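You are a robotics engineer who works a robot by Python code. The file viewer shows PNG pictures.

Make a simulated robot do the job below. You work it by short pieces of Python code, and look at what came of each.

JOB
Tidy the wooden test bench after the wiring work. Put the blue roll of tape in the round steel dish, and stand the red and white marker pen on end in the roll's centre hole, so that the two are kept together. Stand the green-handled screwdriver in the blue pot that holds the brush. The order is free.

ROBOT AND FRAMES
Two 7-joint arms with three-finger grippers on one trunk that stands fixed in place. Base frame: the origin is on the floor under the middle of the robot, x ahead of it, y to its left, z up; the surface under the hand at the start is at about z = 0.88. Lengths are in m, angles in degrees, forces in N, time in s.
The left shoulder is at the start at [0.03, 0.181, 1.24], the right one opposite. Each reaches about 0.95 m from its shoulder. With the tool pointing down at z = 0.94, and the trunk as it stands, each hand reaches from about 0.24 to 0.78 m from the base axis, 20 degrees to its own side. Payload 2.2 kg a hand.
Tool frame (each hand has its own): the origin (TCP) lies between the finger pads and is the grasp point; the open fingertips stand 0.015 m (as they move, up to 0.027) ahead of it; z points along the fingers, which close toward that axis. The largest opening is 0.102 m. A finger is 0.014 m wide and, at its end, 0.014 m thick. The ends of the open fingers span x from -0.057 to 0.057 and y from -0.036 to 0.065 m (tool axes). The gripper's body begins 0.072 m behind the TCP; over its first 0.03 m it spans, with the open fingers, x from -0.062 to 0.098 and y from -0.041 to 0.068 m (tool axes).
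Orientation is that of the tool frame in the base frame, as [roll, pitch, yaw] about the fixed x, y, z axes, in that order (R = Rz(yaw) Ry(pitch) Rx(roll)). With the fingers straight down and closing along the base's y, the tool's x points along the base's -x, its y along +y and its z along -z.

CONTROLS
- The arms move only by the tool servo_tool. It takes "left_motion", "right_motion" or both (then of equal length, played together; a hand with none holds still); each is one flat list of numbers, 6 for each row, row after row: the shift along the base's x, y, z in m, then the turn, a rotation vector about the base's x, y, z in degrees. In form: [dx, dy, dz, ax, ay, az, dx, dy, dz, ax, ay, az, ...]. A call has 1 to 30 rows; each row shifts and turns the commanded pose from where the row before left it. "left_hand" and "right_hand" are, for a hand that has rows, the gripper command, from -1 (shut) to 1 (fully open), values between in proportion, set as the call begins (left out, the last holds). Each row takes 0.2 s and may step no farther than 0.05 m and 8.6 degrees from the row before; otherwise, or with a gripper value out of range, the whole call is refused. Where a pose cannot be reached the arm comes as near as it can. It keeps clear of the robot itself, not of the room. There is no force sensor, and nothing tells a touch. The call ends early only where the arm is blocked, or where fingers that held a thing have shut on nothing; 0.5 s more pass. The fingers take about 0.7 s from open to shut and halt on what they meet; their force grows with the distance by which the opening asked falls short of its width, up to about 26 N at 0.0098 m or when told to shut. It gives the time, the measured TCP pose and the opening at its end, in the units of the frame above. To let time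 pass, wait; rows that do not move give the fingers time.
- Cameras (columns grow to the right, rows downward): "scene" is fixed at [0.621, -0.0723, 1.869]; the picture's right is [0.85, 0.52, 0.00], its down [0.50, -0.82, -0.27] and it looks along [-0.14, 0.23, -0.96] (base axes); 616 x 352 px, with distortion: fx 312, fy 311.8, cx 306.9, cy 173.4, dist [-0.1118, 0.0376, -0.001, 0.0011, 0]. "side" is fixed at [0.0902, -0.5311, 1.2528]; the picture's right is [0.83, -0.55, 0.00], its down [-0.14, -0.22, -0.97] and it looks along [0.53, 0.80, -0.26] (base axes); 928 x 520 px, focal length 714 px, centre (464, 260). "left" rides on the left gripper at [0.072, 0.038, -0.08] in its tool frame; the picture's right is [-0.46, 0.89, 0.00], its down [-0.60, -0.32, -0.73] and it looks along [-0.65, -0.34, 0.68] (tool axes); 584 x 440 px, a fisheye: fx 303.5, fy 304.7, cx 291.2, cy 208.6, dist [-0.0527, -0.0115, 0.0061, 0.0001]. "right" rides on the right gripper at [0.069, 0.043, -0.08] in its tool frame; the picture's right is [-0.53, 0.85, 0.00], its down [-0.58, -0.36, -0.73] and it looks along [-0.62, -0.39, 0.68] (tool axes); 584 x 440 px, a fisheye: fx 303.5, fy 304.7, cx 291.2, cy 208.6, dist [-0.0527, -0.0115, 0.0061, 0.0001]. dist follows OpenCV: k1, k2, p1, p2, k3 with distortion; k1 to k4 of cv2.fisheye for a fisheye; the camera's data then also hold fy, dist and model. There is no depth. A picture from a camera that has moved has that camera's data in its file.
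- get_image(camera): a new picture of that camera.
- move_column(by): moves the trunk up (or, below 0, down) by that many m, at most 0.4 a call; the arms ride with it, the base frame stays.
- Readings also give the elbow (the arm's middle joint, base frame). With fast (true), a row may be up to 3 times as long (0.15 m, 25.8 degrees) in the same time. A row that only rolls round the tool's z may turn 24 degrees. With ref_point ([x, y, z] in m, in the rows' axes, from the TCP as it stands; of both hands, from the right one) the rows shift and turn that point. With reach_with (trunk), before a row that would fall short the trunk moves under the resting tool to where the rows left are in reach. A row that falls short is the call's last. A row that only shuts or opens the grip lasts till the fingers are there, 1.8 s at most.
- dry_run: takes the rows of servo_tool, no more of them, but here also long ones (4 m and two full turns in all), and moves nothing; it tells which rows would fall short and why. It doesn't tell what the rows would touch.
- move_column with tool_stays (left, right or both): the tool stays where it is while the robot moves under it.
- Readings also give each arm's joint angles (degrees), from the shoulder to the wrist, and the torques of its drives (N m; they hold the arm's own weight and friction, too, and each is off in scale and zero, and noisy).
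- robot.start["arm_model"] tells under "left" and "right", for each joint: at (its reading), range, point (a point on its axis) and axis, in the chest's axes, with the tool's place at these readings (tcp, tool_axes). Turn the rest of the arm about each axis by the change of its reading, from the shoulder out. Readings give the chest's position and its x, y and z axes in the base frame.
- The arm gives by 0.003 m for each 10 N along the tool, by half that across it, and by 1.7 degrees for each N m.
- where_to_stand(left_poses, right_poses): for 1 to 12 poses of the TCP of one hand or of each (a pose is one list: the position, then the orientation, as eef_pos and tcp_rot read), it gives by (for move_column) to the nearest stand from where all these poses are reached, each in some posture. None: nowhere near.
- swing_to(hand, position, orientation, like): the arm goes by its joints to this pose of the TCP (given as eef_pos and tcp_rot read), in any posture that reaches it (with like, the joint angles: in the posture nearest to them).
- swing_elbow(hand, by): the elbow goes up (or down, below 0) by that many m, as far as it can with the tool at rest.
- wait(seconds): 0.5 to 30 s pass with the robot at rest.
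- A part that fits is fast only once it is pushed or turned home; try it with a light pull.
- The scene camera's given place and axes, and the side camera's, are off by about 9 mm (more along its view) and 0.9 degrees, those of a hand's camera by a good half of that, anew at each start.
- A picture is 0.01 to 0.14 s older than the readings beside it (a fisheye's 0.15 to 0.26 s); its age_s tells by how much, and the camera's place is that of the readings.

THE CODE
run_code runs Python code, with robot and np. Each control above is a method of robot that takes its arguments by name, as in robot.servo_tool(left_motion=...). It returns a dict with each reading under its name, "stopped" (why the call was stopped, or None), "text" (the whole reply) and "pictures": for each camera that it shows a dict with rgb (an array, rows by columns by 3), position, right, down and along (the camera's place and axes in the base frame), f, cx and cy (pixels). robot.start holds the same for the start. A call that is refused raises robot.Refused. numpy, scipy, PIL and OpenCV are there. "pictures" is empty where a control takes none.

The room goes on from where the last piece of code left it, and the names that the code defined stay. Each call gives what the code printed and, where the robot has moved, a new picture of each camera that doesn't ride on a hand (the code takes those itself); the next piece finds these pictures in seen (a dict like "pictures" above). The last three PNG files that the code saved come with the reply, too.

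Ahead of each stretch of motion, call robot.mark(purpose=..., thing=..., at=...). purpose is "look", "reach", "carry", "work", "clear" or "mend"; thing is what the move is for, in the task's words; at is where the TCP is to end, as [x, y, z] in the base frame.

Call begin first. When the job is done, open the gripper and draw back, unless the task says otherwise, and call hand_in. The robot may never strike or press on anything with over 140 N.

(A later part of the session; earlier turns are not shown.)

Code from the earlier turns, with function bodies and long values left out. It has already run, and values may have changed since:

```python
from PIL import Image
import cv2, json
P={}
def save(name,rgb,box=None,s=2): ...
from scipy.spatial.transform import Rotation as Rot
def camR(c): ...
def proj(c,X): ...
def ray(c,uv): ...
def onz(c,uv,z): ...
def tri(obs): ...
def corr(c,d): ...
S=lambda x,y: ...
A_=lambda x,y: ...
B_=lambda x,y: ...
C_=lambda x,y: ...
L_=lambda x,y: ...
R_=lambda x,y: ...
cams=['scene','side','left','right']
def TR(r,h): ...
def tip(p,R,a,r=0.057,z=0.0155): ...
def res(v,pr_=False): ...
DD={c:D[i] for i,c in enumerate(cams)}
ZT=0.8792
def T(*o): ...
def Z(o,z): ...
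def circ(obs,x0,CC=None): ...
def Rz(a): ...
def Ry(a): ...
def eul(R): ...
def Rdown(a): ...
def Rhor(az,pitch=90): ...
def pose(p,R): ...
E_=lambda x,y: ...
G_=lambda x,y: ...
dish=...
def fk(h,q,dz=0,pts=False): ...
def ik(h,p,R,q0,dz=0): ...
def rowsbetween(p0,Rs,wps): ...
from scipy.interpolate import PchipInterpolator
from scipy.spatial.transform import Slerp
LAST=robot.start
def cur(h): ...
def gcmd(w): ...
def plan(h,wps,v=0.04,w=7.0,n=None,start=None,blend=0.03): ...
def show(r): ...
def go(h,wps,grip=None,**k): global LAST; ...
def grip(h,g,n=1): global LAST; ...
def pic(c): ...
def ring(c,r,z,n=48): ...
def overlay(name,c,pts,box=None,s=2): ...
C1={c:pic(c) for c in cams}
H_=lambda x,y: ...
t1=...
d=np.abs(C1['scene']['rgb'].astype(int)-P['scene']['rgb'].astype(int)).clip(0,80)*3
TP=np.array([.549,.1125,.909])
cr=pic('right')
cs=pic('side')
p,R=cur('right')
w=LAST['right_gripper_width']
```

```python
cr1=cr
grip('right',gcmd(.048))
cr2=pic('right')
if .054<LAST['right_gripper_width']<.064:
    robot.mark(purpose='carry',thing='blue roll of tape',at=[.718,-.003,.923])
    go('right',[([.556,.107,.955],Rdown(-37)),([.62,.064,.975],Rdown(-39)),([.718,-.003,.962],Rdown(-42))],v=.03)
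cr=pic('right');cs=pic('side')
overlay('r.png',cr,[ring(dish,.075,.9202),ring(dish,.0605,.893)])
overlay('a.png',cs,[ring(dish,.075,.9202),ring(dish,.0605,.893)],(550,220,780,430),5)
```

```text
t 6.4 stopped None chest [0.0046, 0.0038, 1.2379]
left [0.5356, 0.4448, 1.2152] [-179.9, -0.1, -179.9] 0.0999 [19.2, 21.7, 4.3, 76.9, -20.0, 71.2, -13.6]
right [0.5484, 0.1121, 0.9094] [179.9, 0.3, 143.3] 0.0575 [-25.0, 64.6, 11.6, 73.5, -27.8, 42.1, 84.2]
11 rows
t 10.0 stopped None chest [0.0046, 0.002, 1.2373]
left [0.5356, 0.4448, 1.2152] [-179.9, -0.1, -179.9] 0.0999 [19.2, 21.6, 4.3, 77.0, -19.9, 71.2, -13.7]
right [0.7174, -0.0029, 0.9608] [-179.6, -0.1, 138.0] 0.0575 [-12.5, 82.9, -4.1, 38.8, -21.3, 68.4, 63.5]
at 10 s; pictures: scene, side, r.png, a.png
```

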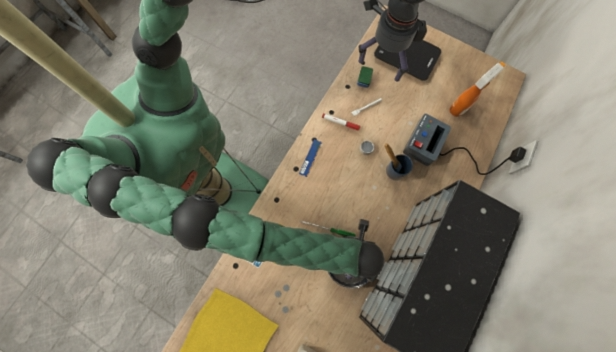

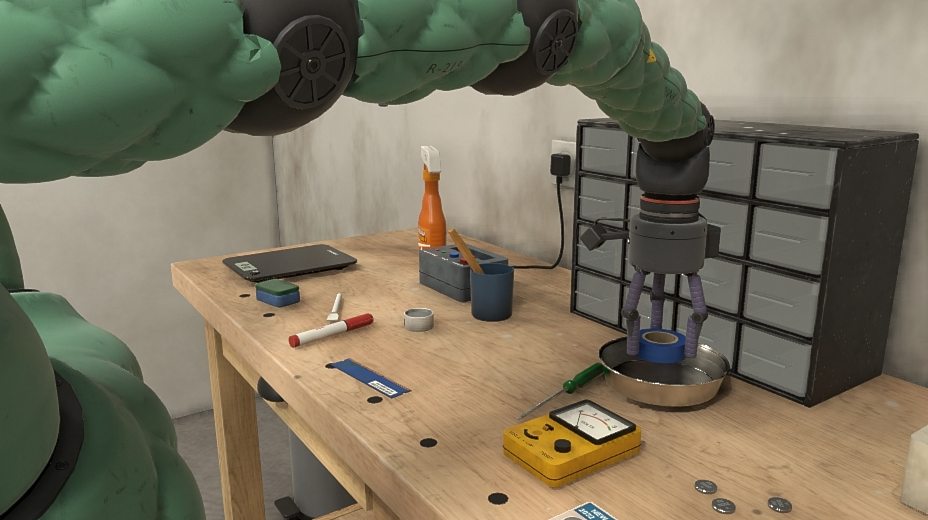

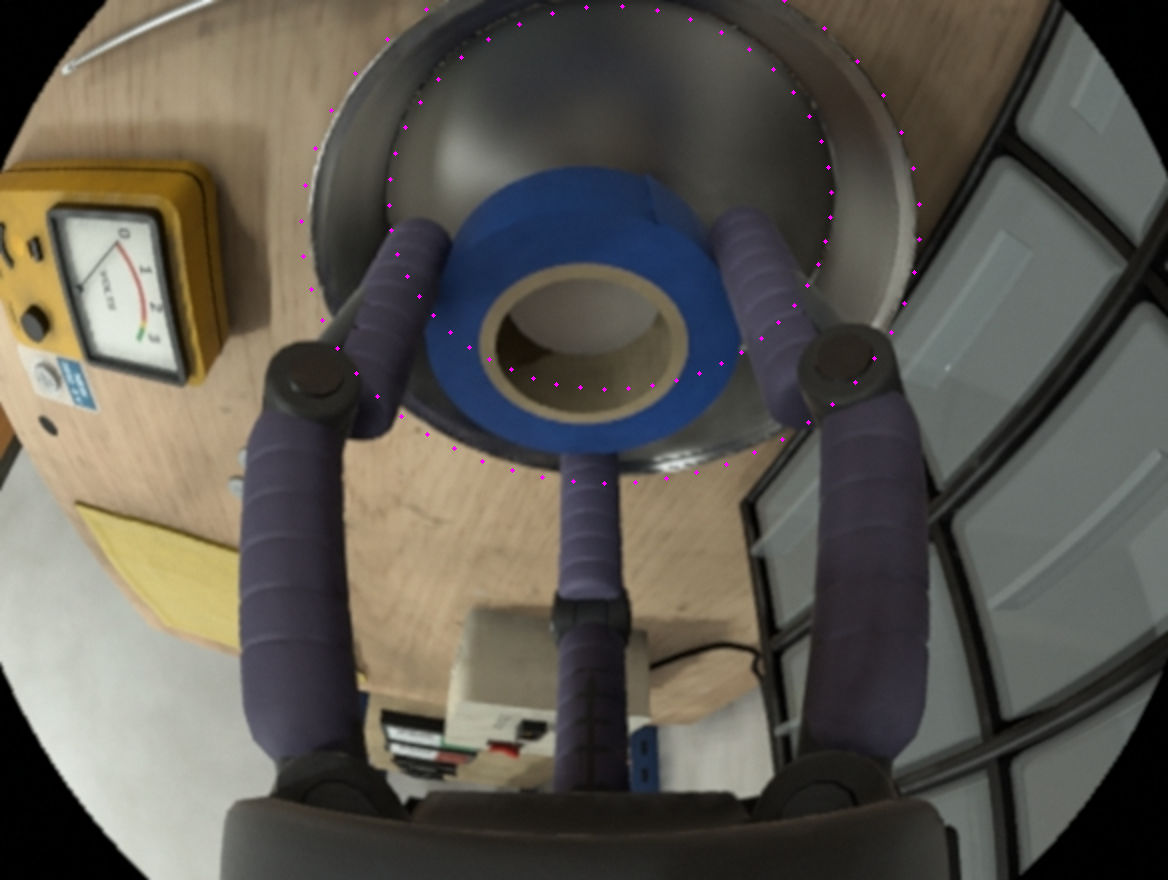

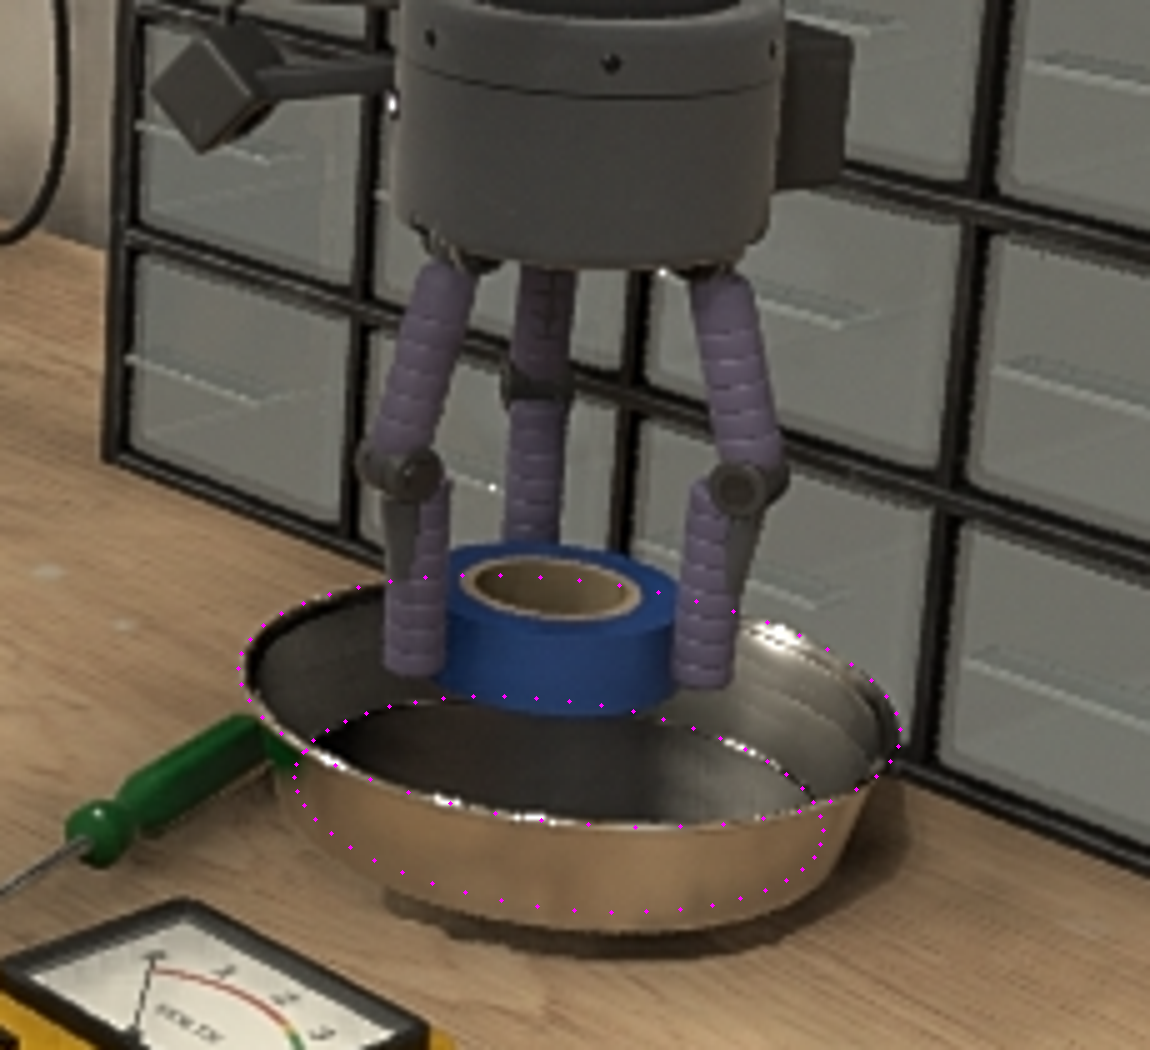

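```python
cr3=cr
go('right',[([.720,-.002,.9215],Rdown(-42))],v=.013)
cr=pic('right');cs=pic('side')
overlay('r.png',cr,[ring(dish,.075,.9202),ring(dish,.062,.892)])
overlay('a.png',cs,[],(550,220,780,430),5)
print(LAST['right_joint torques'])
```

```text
6 rows
t 11.5 stopped None chest [0.0043, 0.0021, 1.2373]
left [0.5353, 0.4449, 1.2153] [-179.9, -0.1, -179.9] 0.0999 [19.2, 21.6, 4.3, 77.0, -19.9, 71.2, -13.7]
right [0.7208, -0.0024, 0.924] [179.8, -0.2, 137.8] 0.0575 [-11.2, 87.4, -4.1, 35.1, -21.1, 66.9, 62.5]
[-9.53, -24.48, -14.45, -8.32, 0.04, -0.18, -0.04]
at 11 s; pictures: scene, side, r.png, a.png
```

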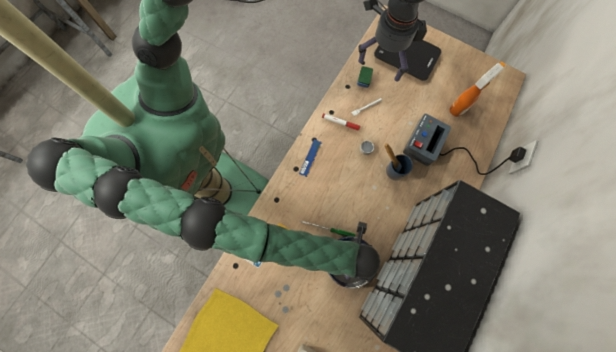

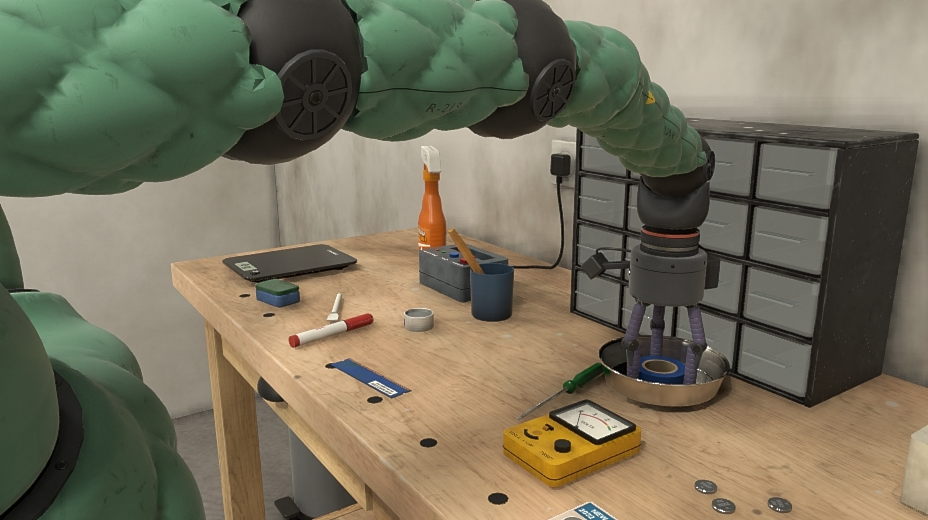

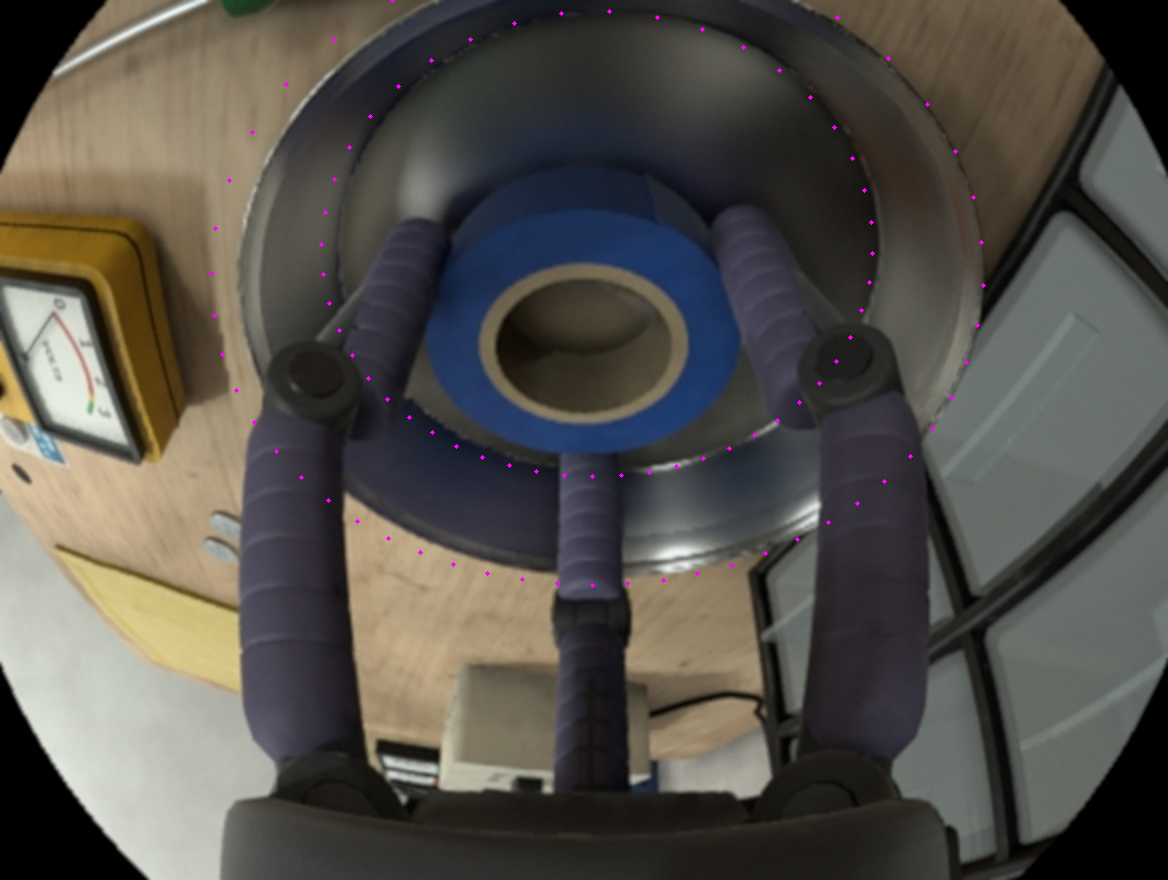

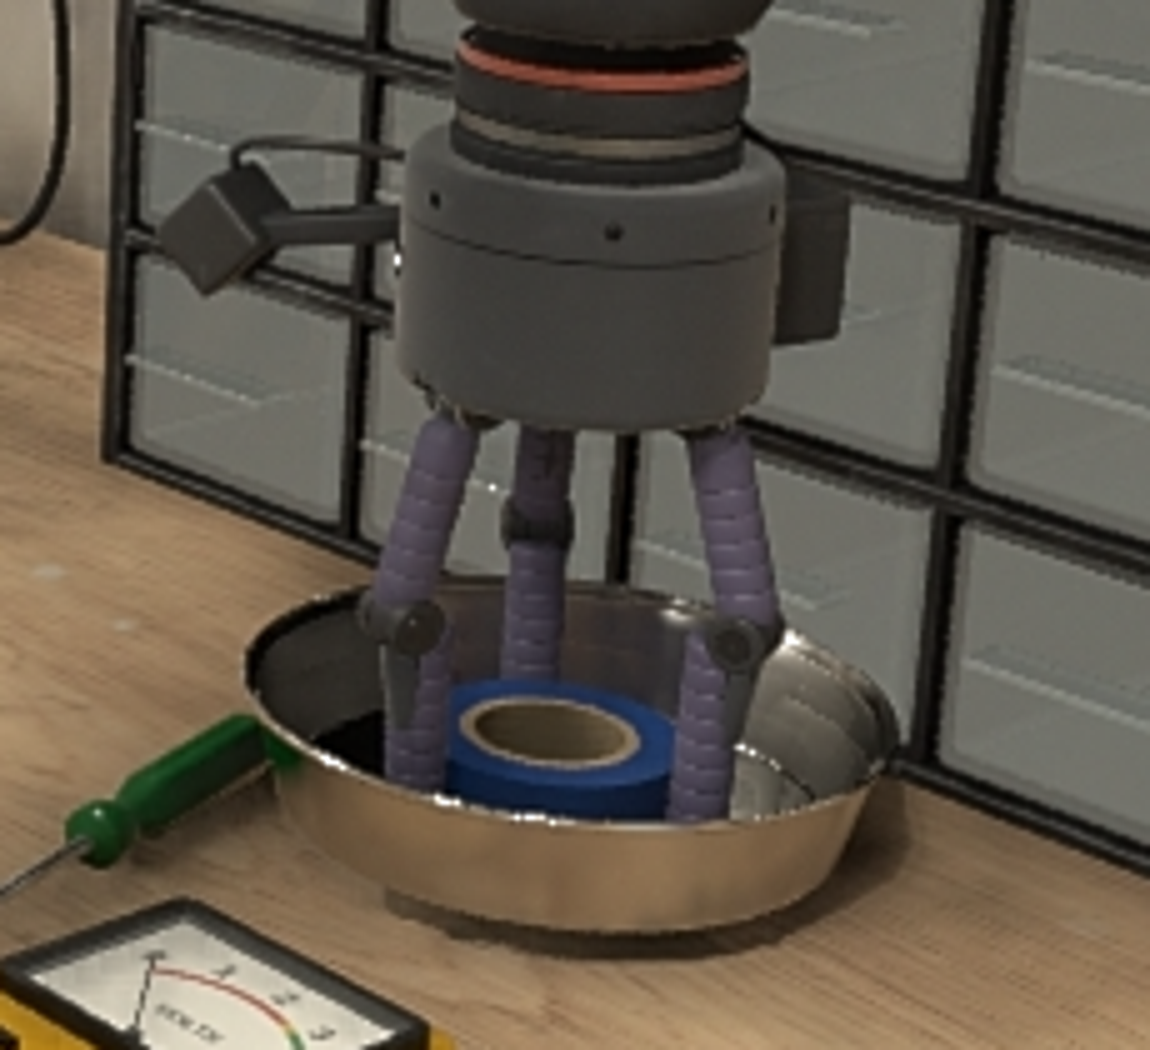

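```python
cr4=cr
SD0=np.array([.5305,.028,0]);az=np.radians(15.9);SU=np.array([np.cos(az),np.sin(az),0]);SN=np.array([np.sin(az),-np.cos(az),0])
G=SD0+.113*SU-.010*SN
robot.mark(purpose='clear',thing='blue roll of tape',at=[.718,0,.962])
grip('right',gcmd(.073))
cr5=pic('right')
go('right',[([.718,0,.962],Rdown(-42))],v=.03)
robot.mark(purpose='reach',thing='green-handled screwdriver',at=[G[0],G[1],.908])
go('right',[([.68,.035,.967],Rdown(-43)),([G[0],G[1],.958],Rdown(-44.1))],grip=gcmd(.04),v=.03)
cr=pic('right');cs=pic('side');cr6=cr
overlay('r.png',cr,[ring(dish,.075,.9202),[SD0+s*SU+[0,0,.886] for s in np.arange(0,.181,.01)]])
overlay('a.png',cs,[],(490,240,740,440),5)
overlay('b.png',cr5,[])
```

```text
t 12.4 stopped None chest [0.0045, 0.002, 1.2372]
left [0.5355, 0.4448, 1.2153] [-179.9, -0.1, -179.9] 0.0999 [19.2, 21.6, 4.3, 77.0, -19.9, 71.2, -13.7]
right [0.7198, -0.0043, 0.9225] [179.9, -0.1, 137.8] 0.0715 [-11.2, 87.5, -4.0, 35.1, -21.3, 66.8, 62.6]
4 rows
t 13.7 stopped None chest [0.0045, 0.0021, 1.2373]
left [0.5356, 0.4448, 1.2151] [-179.9, -0.1, -179.9] 0.0999 [19.2, 21.7, 4.3, 77.0, -19.9, 71.2, -13.7]
right [0.7191, 0.0022, 0.9614] [179.9, -0.1, 137.8] 0.0715 [-12.8, 83.0, -3.7, 38.0, -20.9, 68.4, 63.6]
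6 rows
t 16.0 stopped None chest [0.0043, 0.0023, 1.2373]
left [0.5356, 0.4449, 1.2152] [-179.9, -0.1, -179.9] 0.0999 [19.2, 21.7, 4.3, 77.0, -20.0, 71.2, -13.6]
right [0.634, 0.0687, 0.9576] [-179.8, 0.1, 136.5] 0.0385 [-19.8, 67.8, 6.9, 59.6, -23.4, 54.9, 78.4]
at 16 s; pictures: scene, side, r.png, a.png, b.png
```

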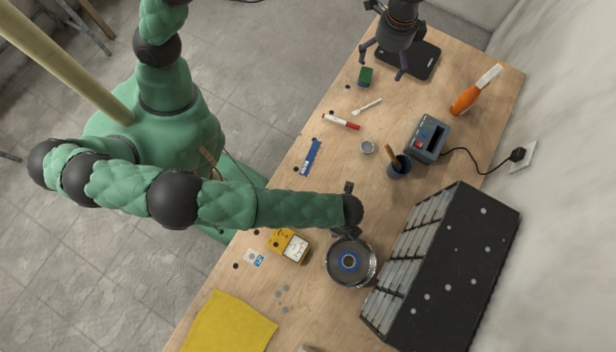

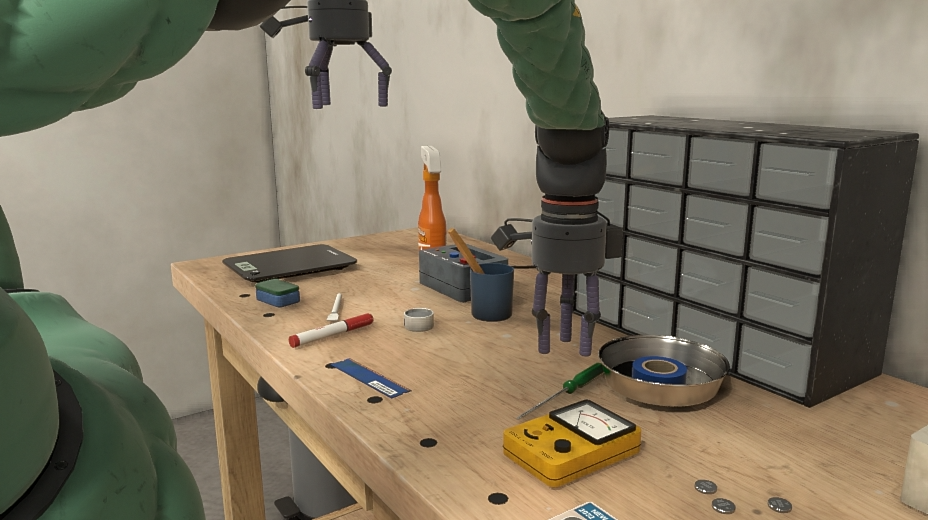

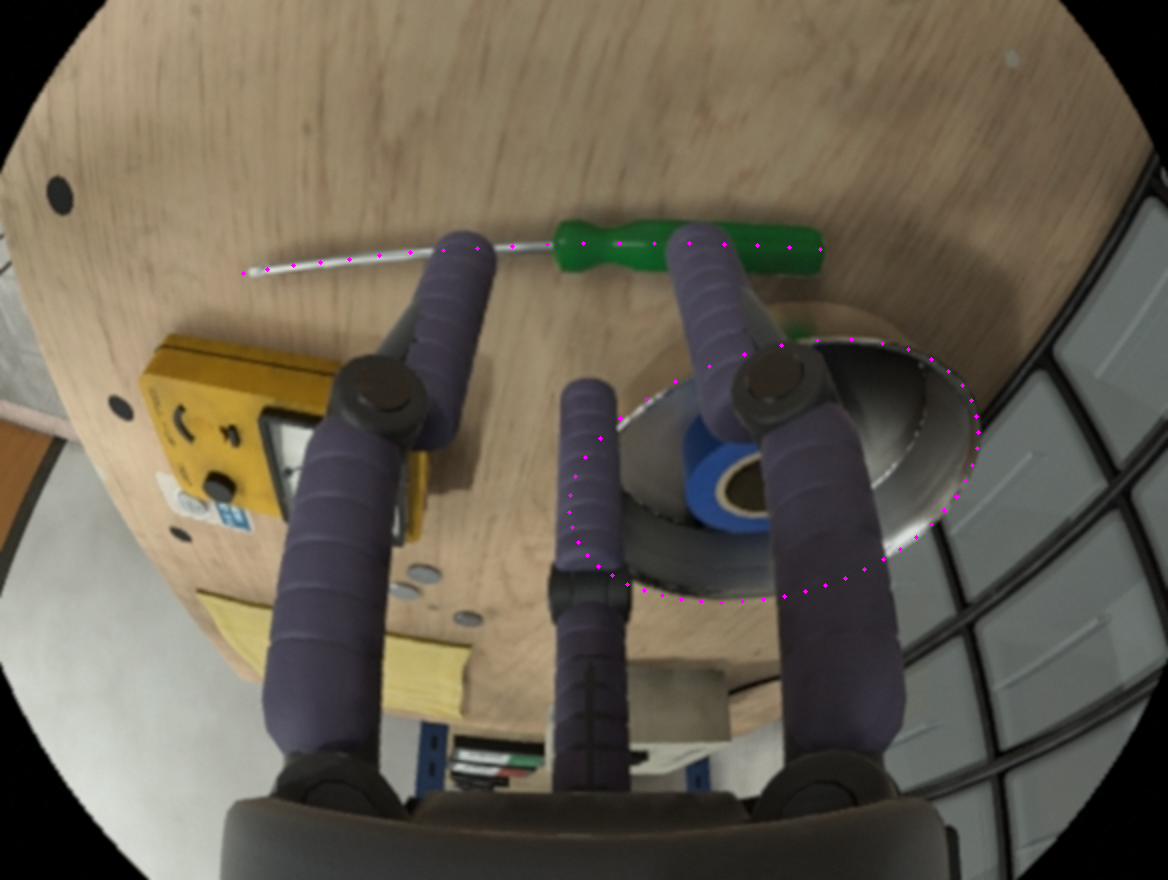

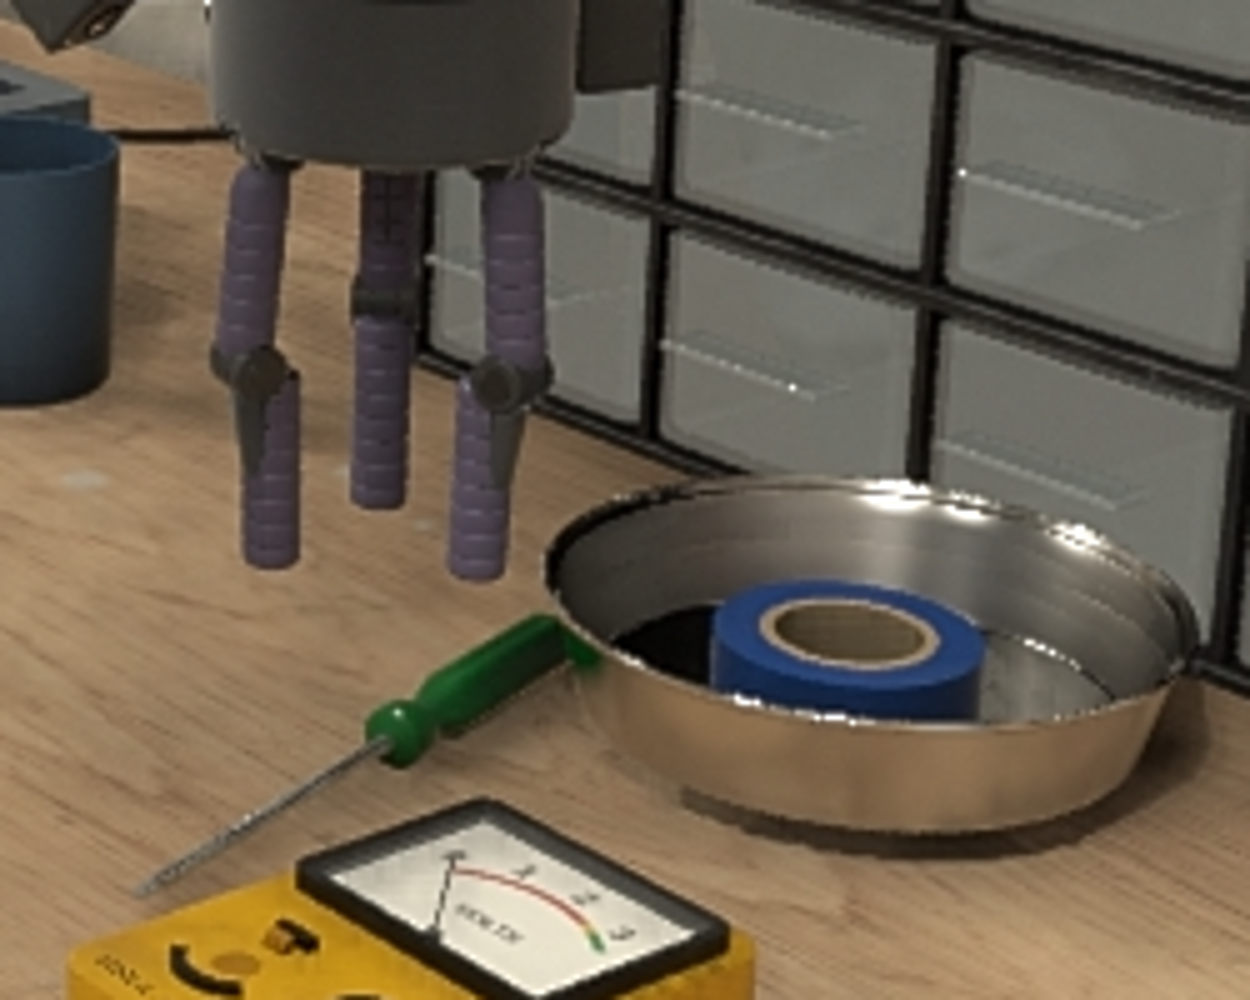

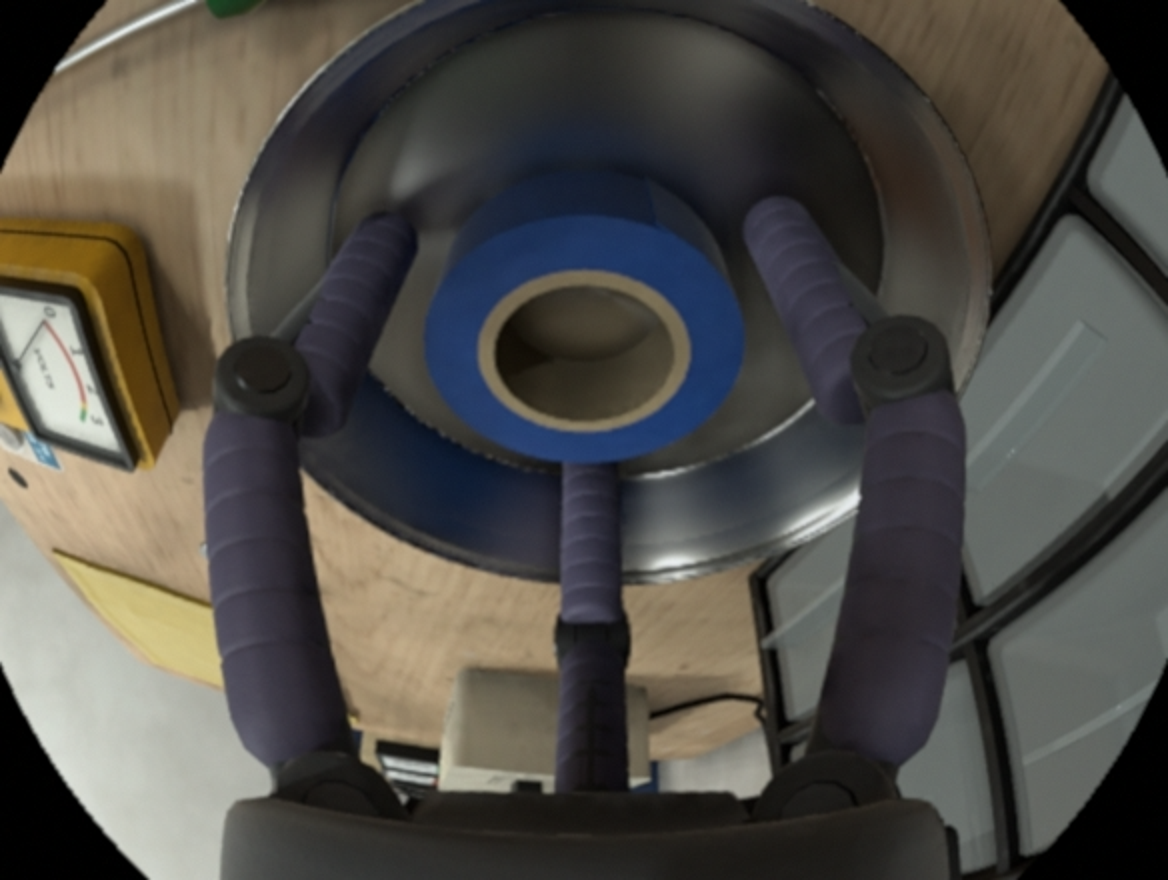

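```python
CMD={'right':(np.array([.6354,.0686,.9579]),Rdown(-43.8)),'left':(np.array([.5355,.4448,1.2152]),TR(LAST,'left')[1])}
def go(h,wps,grip=None,**k):
    global LAST
    rows,_=plan(h,wps,start=CMD[h],**k);a={h+'_motion':rows}
    if grip is not None:a[h+'_hand']=grip
    LAST=robot.servo_tool(**a);print(len(rows)//6,'rows');show(LAST)
    CMD[h]=cur(h) if LAST['stopped'] else (np.array(wps[-1][0],float),wps[-1][1])
    print('err',(cur(h)[0]-wps[-1][0]).round(4));return LAST
def sn(s,n,z): return SD0+s*SU+n*SN+[0,0,z]
Rg=Rdown(-44.1)
go('right',[(sn(.113,-.008,.922),Rg),(sn(.1195,-.0102,.9076),Rg)],v=.013)
cr=pic('right');cs=pic('side');cr7=cr
overlay('r.png',cr,[],(150,60,450,330),4)
overlay('a.png',cs,[],(520,300,660,420),8)
```

```text
7 rows
t 17.7 stopped None chest [0.0045, 0.0024, 1.2373]
left [0.5357, 0.4449, 1.2151] [-179.9, -0.1, -179.9] 0.0999 [19.2, 21.7, 4.3, 77.0, -20.0, 71.2, -13.6]
right [0.6444, 0.0704, 0.9075] [180.0, 0.1, 136.0] 0.0385 [-18.2, 74.5, 6.8, 54.2, -24.1, 53.3, 78.2]
err [ 0.0018 -0.0001 -0.0001]
at 18 s; pictures: scene, side, r.png, a.png
```

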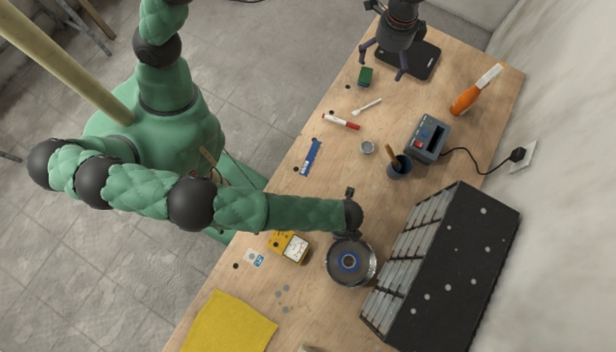

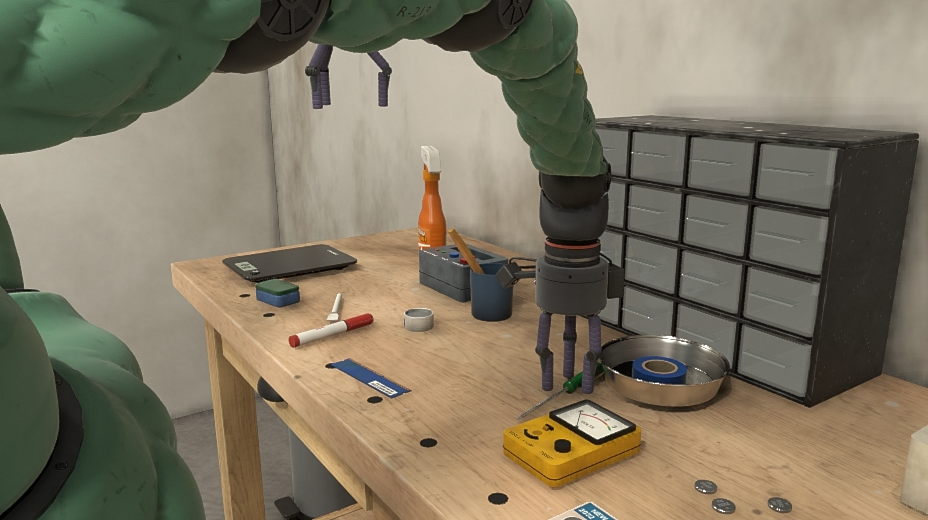

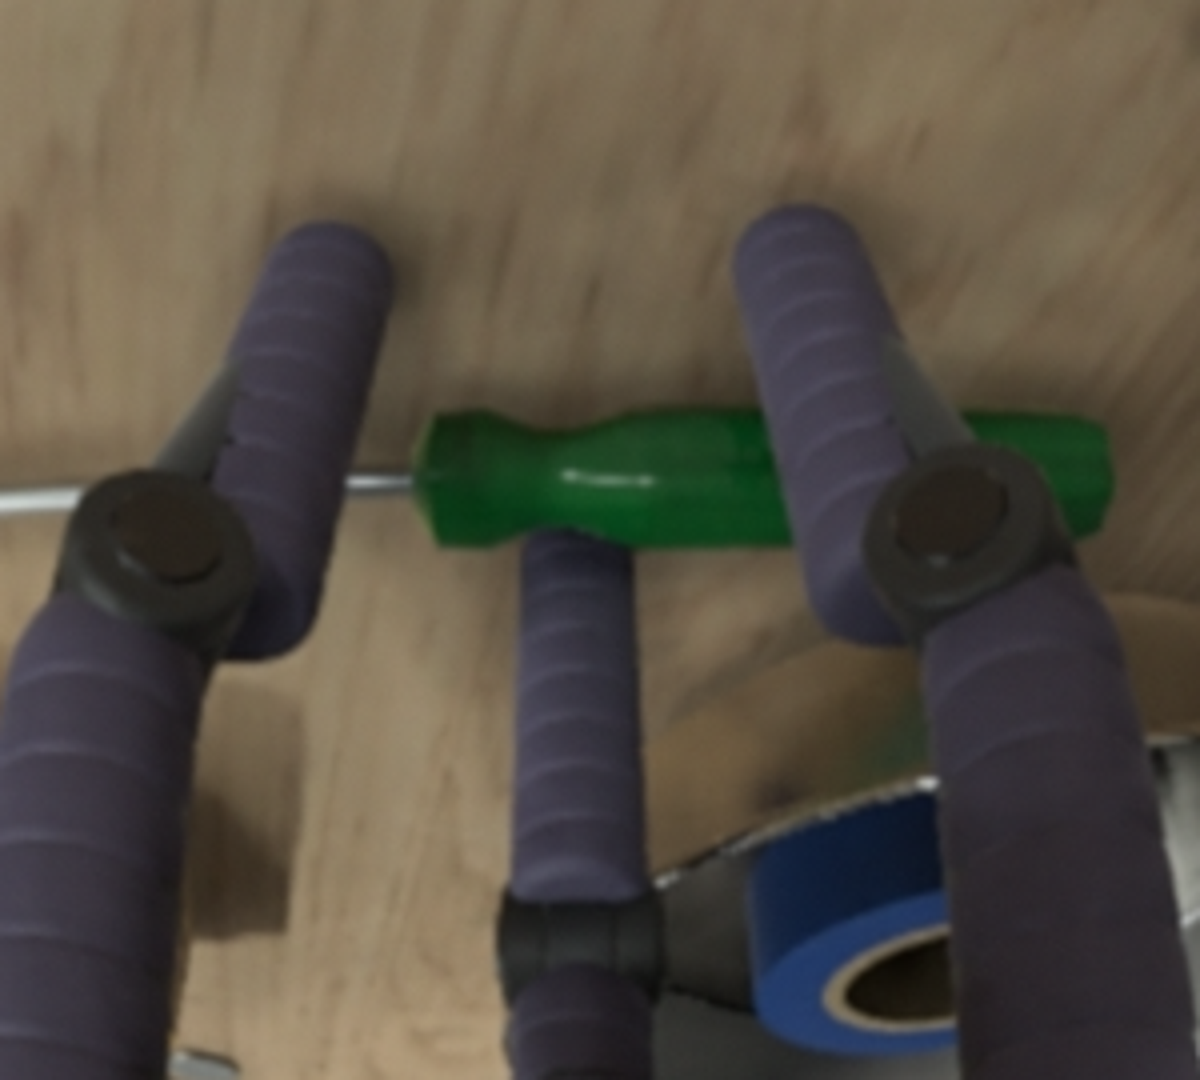

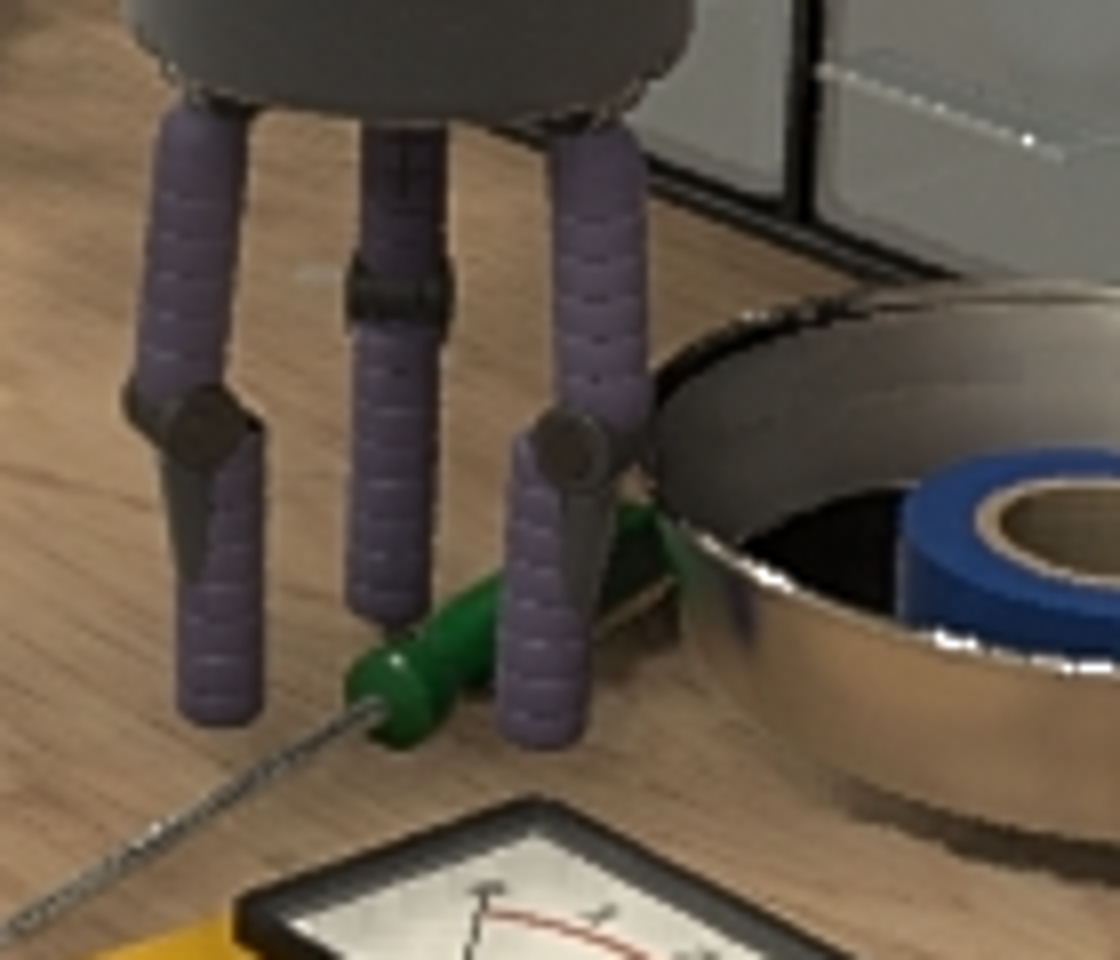

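```python
Ia=lambda x,y:(520+x/8,300+y/8); Ir=lambda x,y:(150+x/4,60+y/4)
print('tip1',tri([(cs,Ia(220,713)),(cr,Ir(333,275))]),'tip2',tri([(cs,Ia(388,612)),(cr,Ir(795,258))]))
print('collar front',tri([(cs,Ia(375,710)),(cr,Ir(415,482))]), tri([(cr6,(553/2,246/2)),(cr,Ir(415,482))]))
p,R=cur('right');print([tip(p,R,a,.0265,.027).round(4) for a in (-30,90)])
def simpath(h,path,q,dz=0):
    out=[]
    off=cur(h)[0]-fk(h,LAST[h+'_joint angles'],dz)[0]
    for p,R in path:
        q,e=ik(h,p-off,R,np.array(q),dz);out.append(q)
        print(p.round(3),q.round(0),round(e,1),'wrist',fk(h,q,dz,True)[5].round(2))
    return out
for AZ in [65]:
    w=[([.64,.085,.97],Rg),([.65,.12,1.06],Rhor(35,20)),([.68,.21,1.14],Rhor(58,60)),([.717,.31,1.12],Rhor(AZ)),([.717,.31,1.01],Rhor(AZ))]
    rows,path=plan('right',w,start=CMD['right'])
    print(len(path),robot.dry_run(right_motion=rows)['text'])
    simpath('right',path,LAST['right_joint angles'])
```

```text
tip1 [0.61600513 0.07830116 0.87830711] tip2 [0.66090571 0.09099059 0.87813339]
collar front [0.628266   0.05740013 0.88364586] [0.62901792 0.04734842 0.8723614 ]
[array([0.6187, 0.0768, 0.8805]), array([0.6628, 0.0894, 0.8805])]
22 every row is in reach
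[0.642 0.074 0.923] [-19.  73.   7.  55. -24.  54.  78.] 0.0 wrist [0.64 0.07 1.15]
[0.64  0.08  0.952] [-20.  71.   6.  56. -23.  56.  79.] 0.0 wrist [0.64 0.08 1.18]
[0.64  0.089 0.985] [-22.  66.   7.  59. -23.  55.  78.] 0.0 wrist [0.63 0.08 1.22]
[0.642 0.098 1.01 ] [-23.  62.   8.  64. -23.  50.  75.] 0.0 wrist [0.61 0.08 1.24]
[0.645 0.106 1.032] [-24.  58.   9.  67. -24.  44.  71.] 0.0 wrist [0.6  0.08 1.26]
[0.648 0.114 1.051] [-24.  54.   9.  70. -24.  39.  68.] 0.0 wrist [0.59 0.07 1.27]
[0.651 0.124 1.067] [-25.  52.  10.  73. -23.  33.  63.] 0.0 wrist [0.58 0.07 1.28]
[0.655 0.135 1.083] [-24.  49.  11.  76. -19.  27.  57.] 0.0 wrist [0.57 0.06 1.29]
[0.659 0.147 1.099] [-24.  48.  11.  78. -12.  21.  47.] 0.0 wrist [0.56 0.05 1.29]
[0.663 0.159 1.113] [-24.  46.  12.  79.   2.  16.  32.] 0.0 wrist [0.56 0.05 1.29]
[0.667 0.173 1.126] [-23.  43.  19.  74.  24.  13.   7.] 0.0 wrist [0.56 0.04 1.29]
[0.672 0.188 1.135] [-23.  37.  35.  62.  45.  15. -16.] 0.0 wrist [0.56 0.04 1.28]
[0.678 0.203 1.14 ] [-22.  34.  47.  51.  60.  19. -33.] 0.0 wrist [0.57 0.04 1.27]
[0.684 0.222 1.14 ] [-21.  34.  56.  39.  72.  22. -45.] 0.0 wrist [0.57 0.04 1.24]
[0.694 0.249 1.137] [-22.  39.  60.  28.  82.  26. -54.] 0.0 wrist [0.58 0.06 1.22]
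[0.705 0.278 1.133] [-22.  48.  59.  19.  89.  31. -60.] 0.0 wrist [0.6  0.08 1.19]
[0.713 0.301 1.128] [-22.  58.  56.  11.  96.  35. -65.] 0.0 wrist [0.61 0.1  1.16]
[0.717 0.31  1.12 ] [-21.  66.  52.   5. 101.  41. -69.] 0.0 wrist [0.62 0.1  1.12]
[0.717 0.31  1.082] [-20.  72.  49.   4. 102.  42. -72.] 0.0 wrist [0.62 0.1  1.09]
[0.717 0.31  1.046] [-19.  79.  45.   3. 103.  43. -73.] 0.0 wrist [0.62 0.1  1.05]
[0.717 0.31  1.022] [-18.  84.  41.   2. 103.  44. -74.] 0.0 wrist [0.62 0.1  1.03]
[0.717 0.31  1.01 ] [-18.  87.  39.   3. 103.  44. -75.] 0.0 wrist [0.62 0.1  1.01]
at 18 s; pictures: scene, side
```

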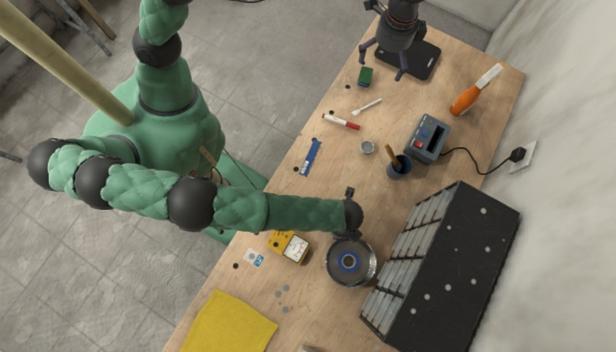

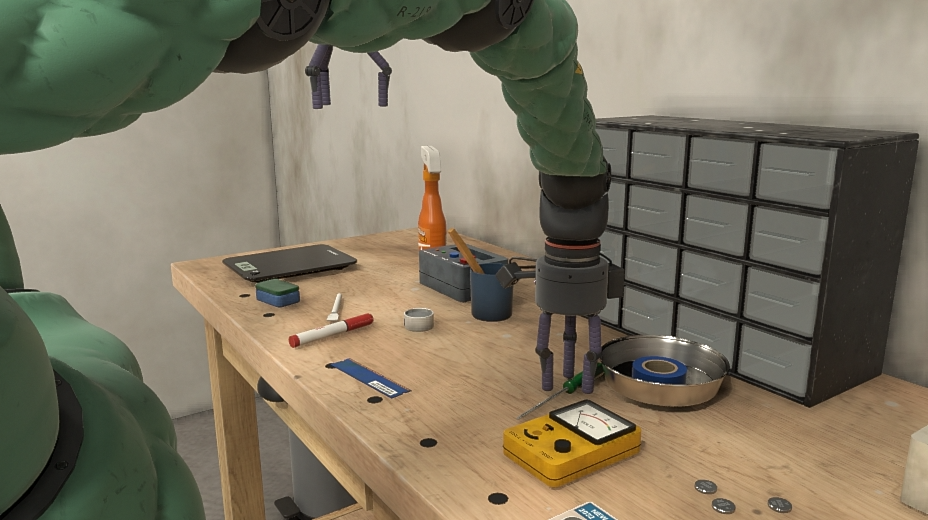

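```python
go('right',[(sn(.122,-.0115,.9078),Rg)],grip=gcmd(.008),n=1)
print(LAST['text'][:200])
cr=pic('right');cs=pic('side')
overlay('r.png',cr,[],(60,60,460,330),3)
overlay('a.png',cs,[],(510,300,660,425),8)
```

```text
1 rows
t 18.6 stopped None chest [0.0044, 0.0023, 1.2372]
left [0.5357, 0.4448, 1.2151] [-179.9, -0.1, -179.9] 0.0999 [19.2, 21.7, 4.3, 77.0, -20.0, 71.2, -13.6]
right [0.6435, 0.0718, 0.9078] [-179.9, 0.1, 136.0] 0.0171 [-18.4, 75.1, 6.5, 53.4, -23.9, 53.8, 78.1]
err [-0.0012 -0.0007  0.    ]
time: 18.6
left_eef_pos: [0.5357, 0.4448, 1.2151]
left_tcp_rot: [-179.9, -0.1, -179.9]
left_gripper_width: 0.0999
left_joint angles: [19.2, 21.7, 4.3, 77.0, -20.0, 71.2, -13.6]
left_joint torques: [-7
at 19 s; pictures: scene, side, r.png, a.png
```

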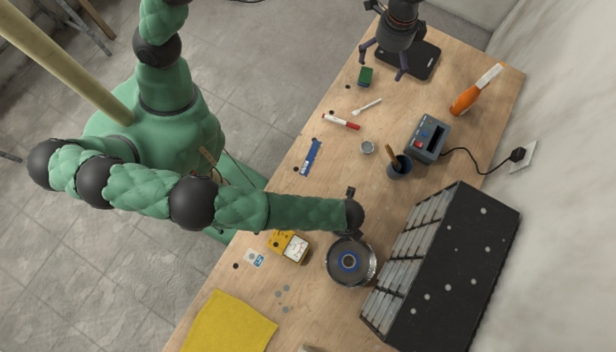

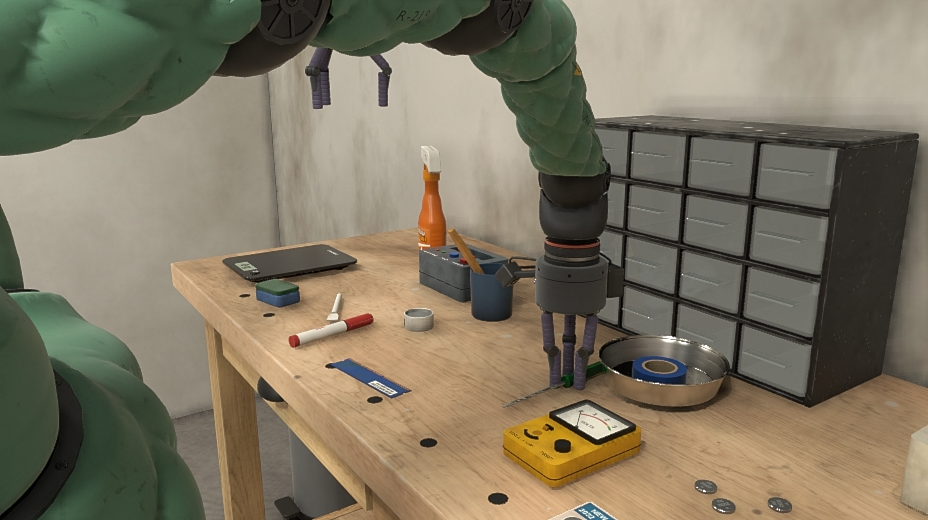

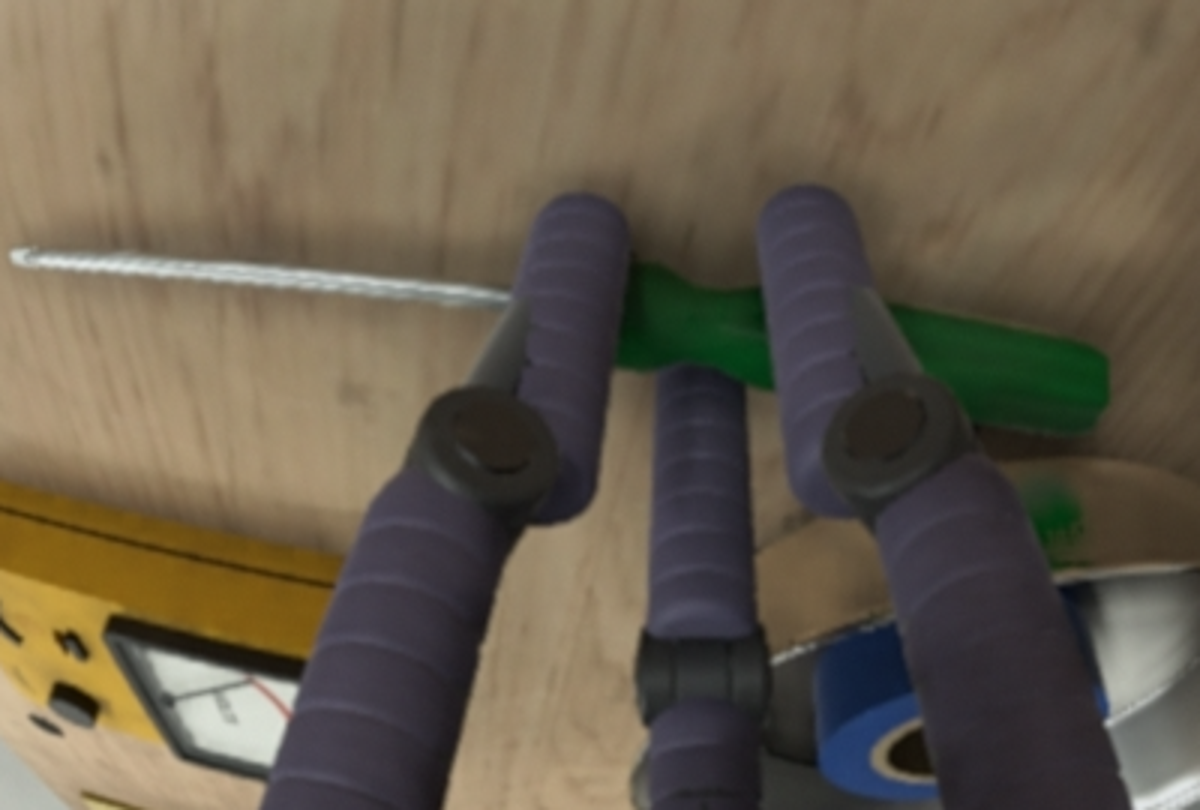

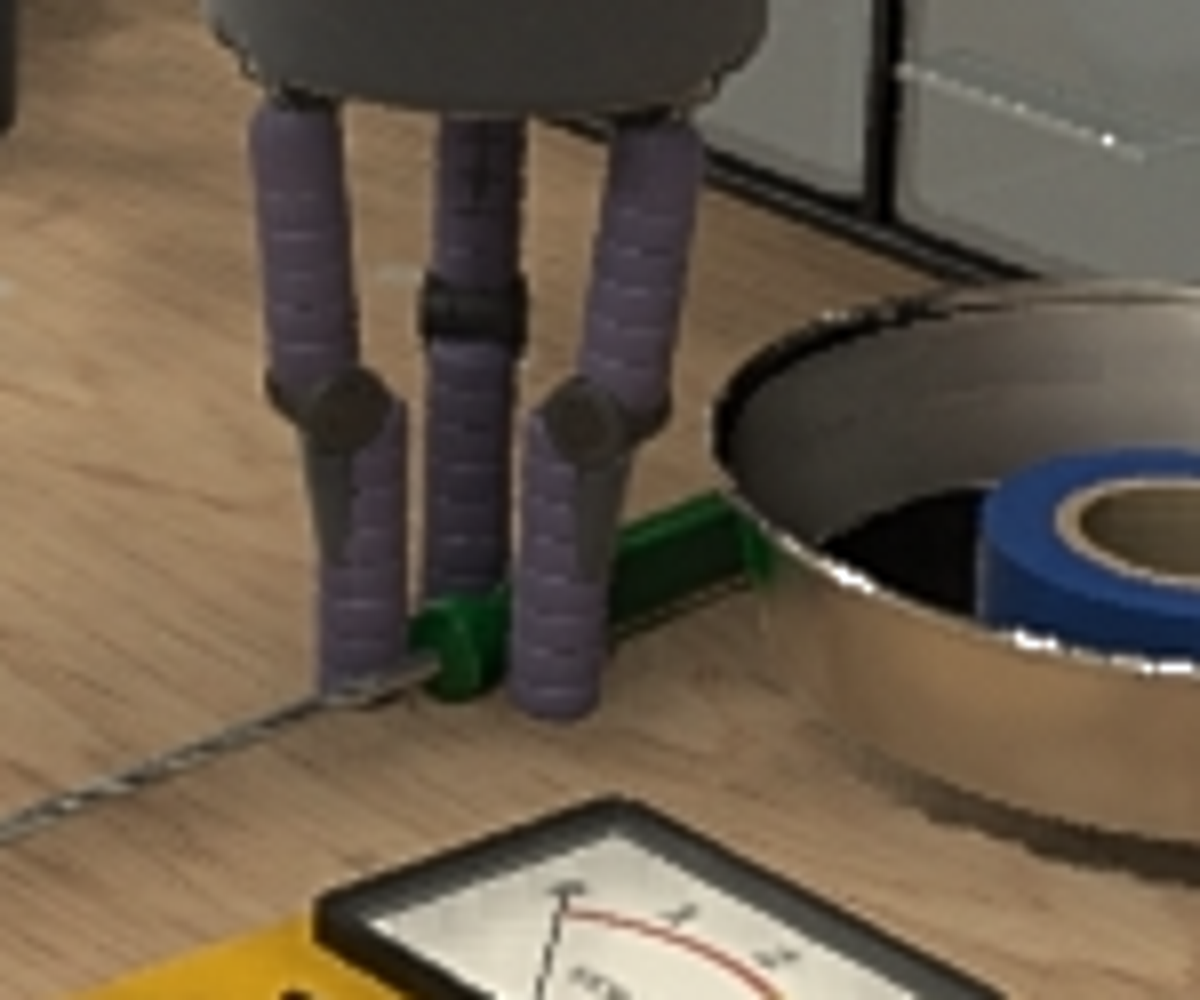

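```python
r=robot.get_image(camera='right');print(r['text'][:700])
cr=pic('right');cs=pic('side');cc=pic('scene');cr8=cr
overlay('r.png',cr,[],(40,60,460,330),3)
overlay('a.png',cs,[],(490,300,640,425),8)
overlay('b.png',cc,[],(280,190,390,290),10)
```

```text
taken
at 19 s; pictures: r.png, a.png, b.png
```

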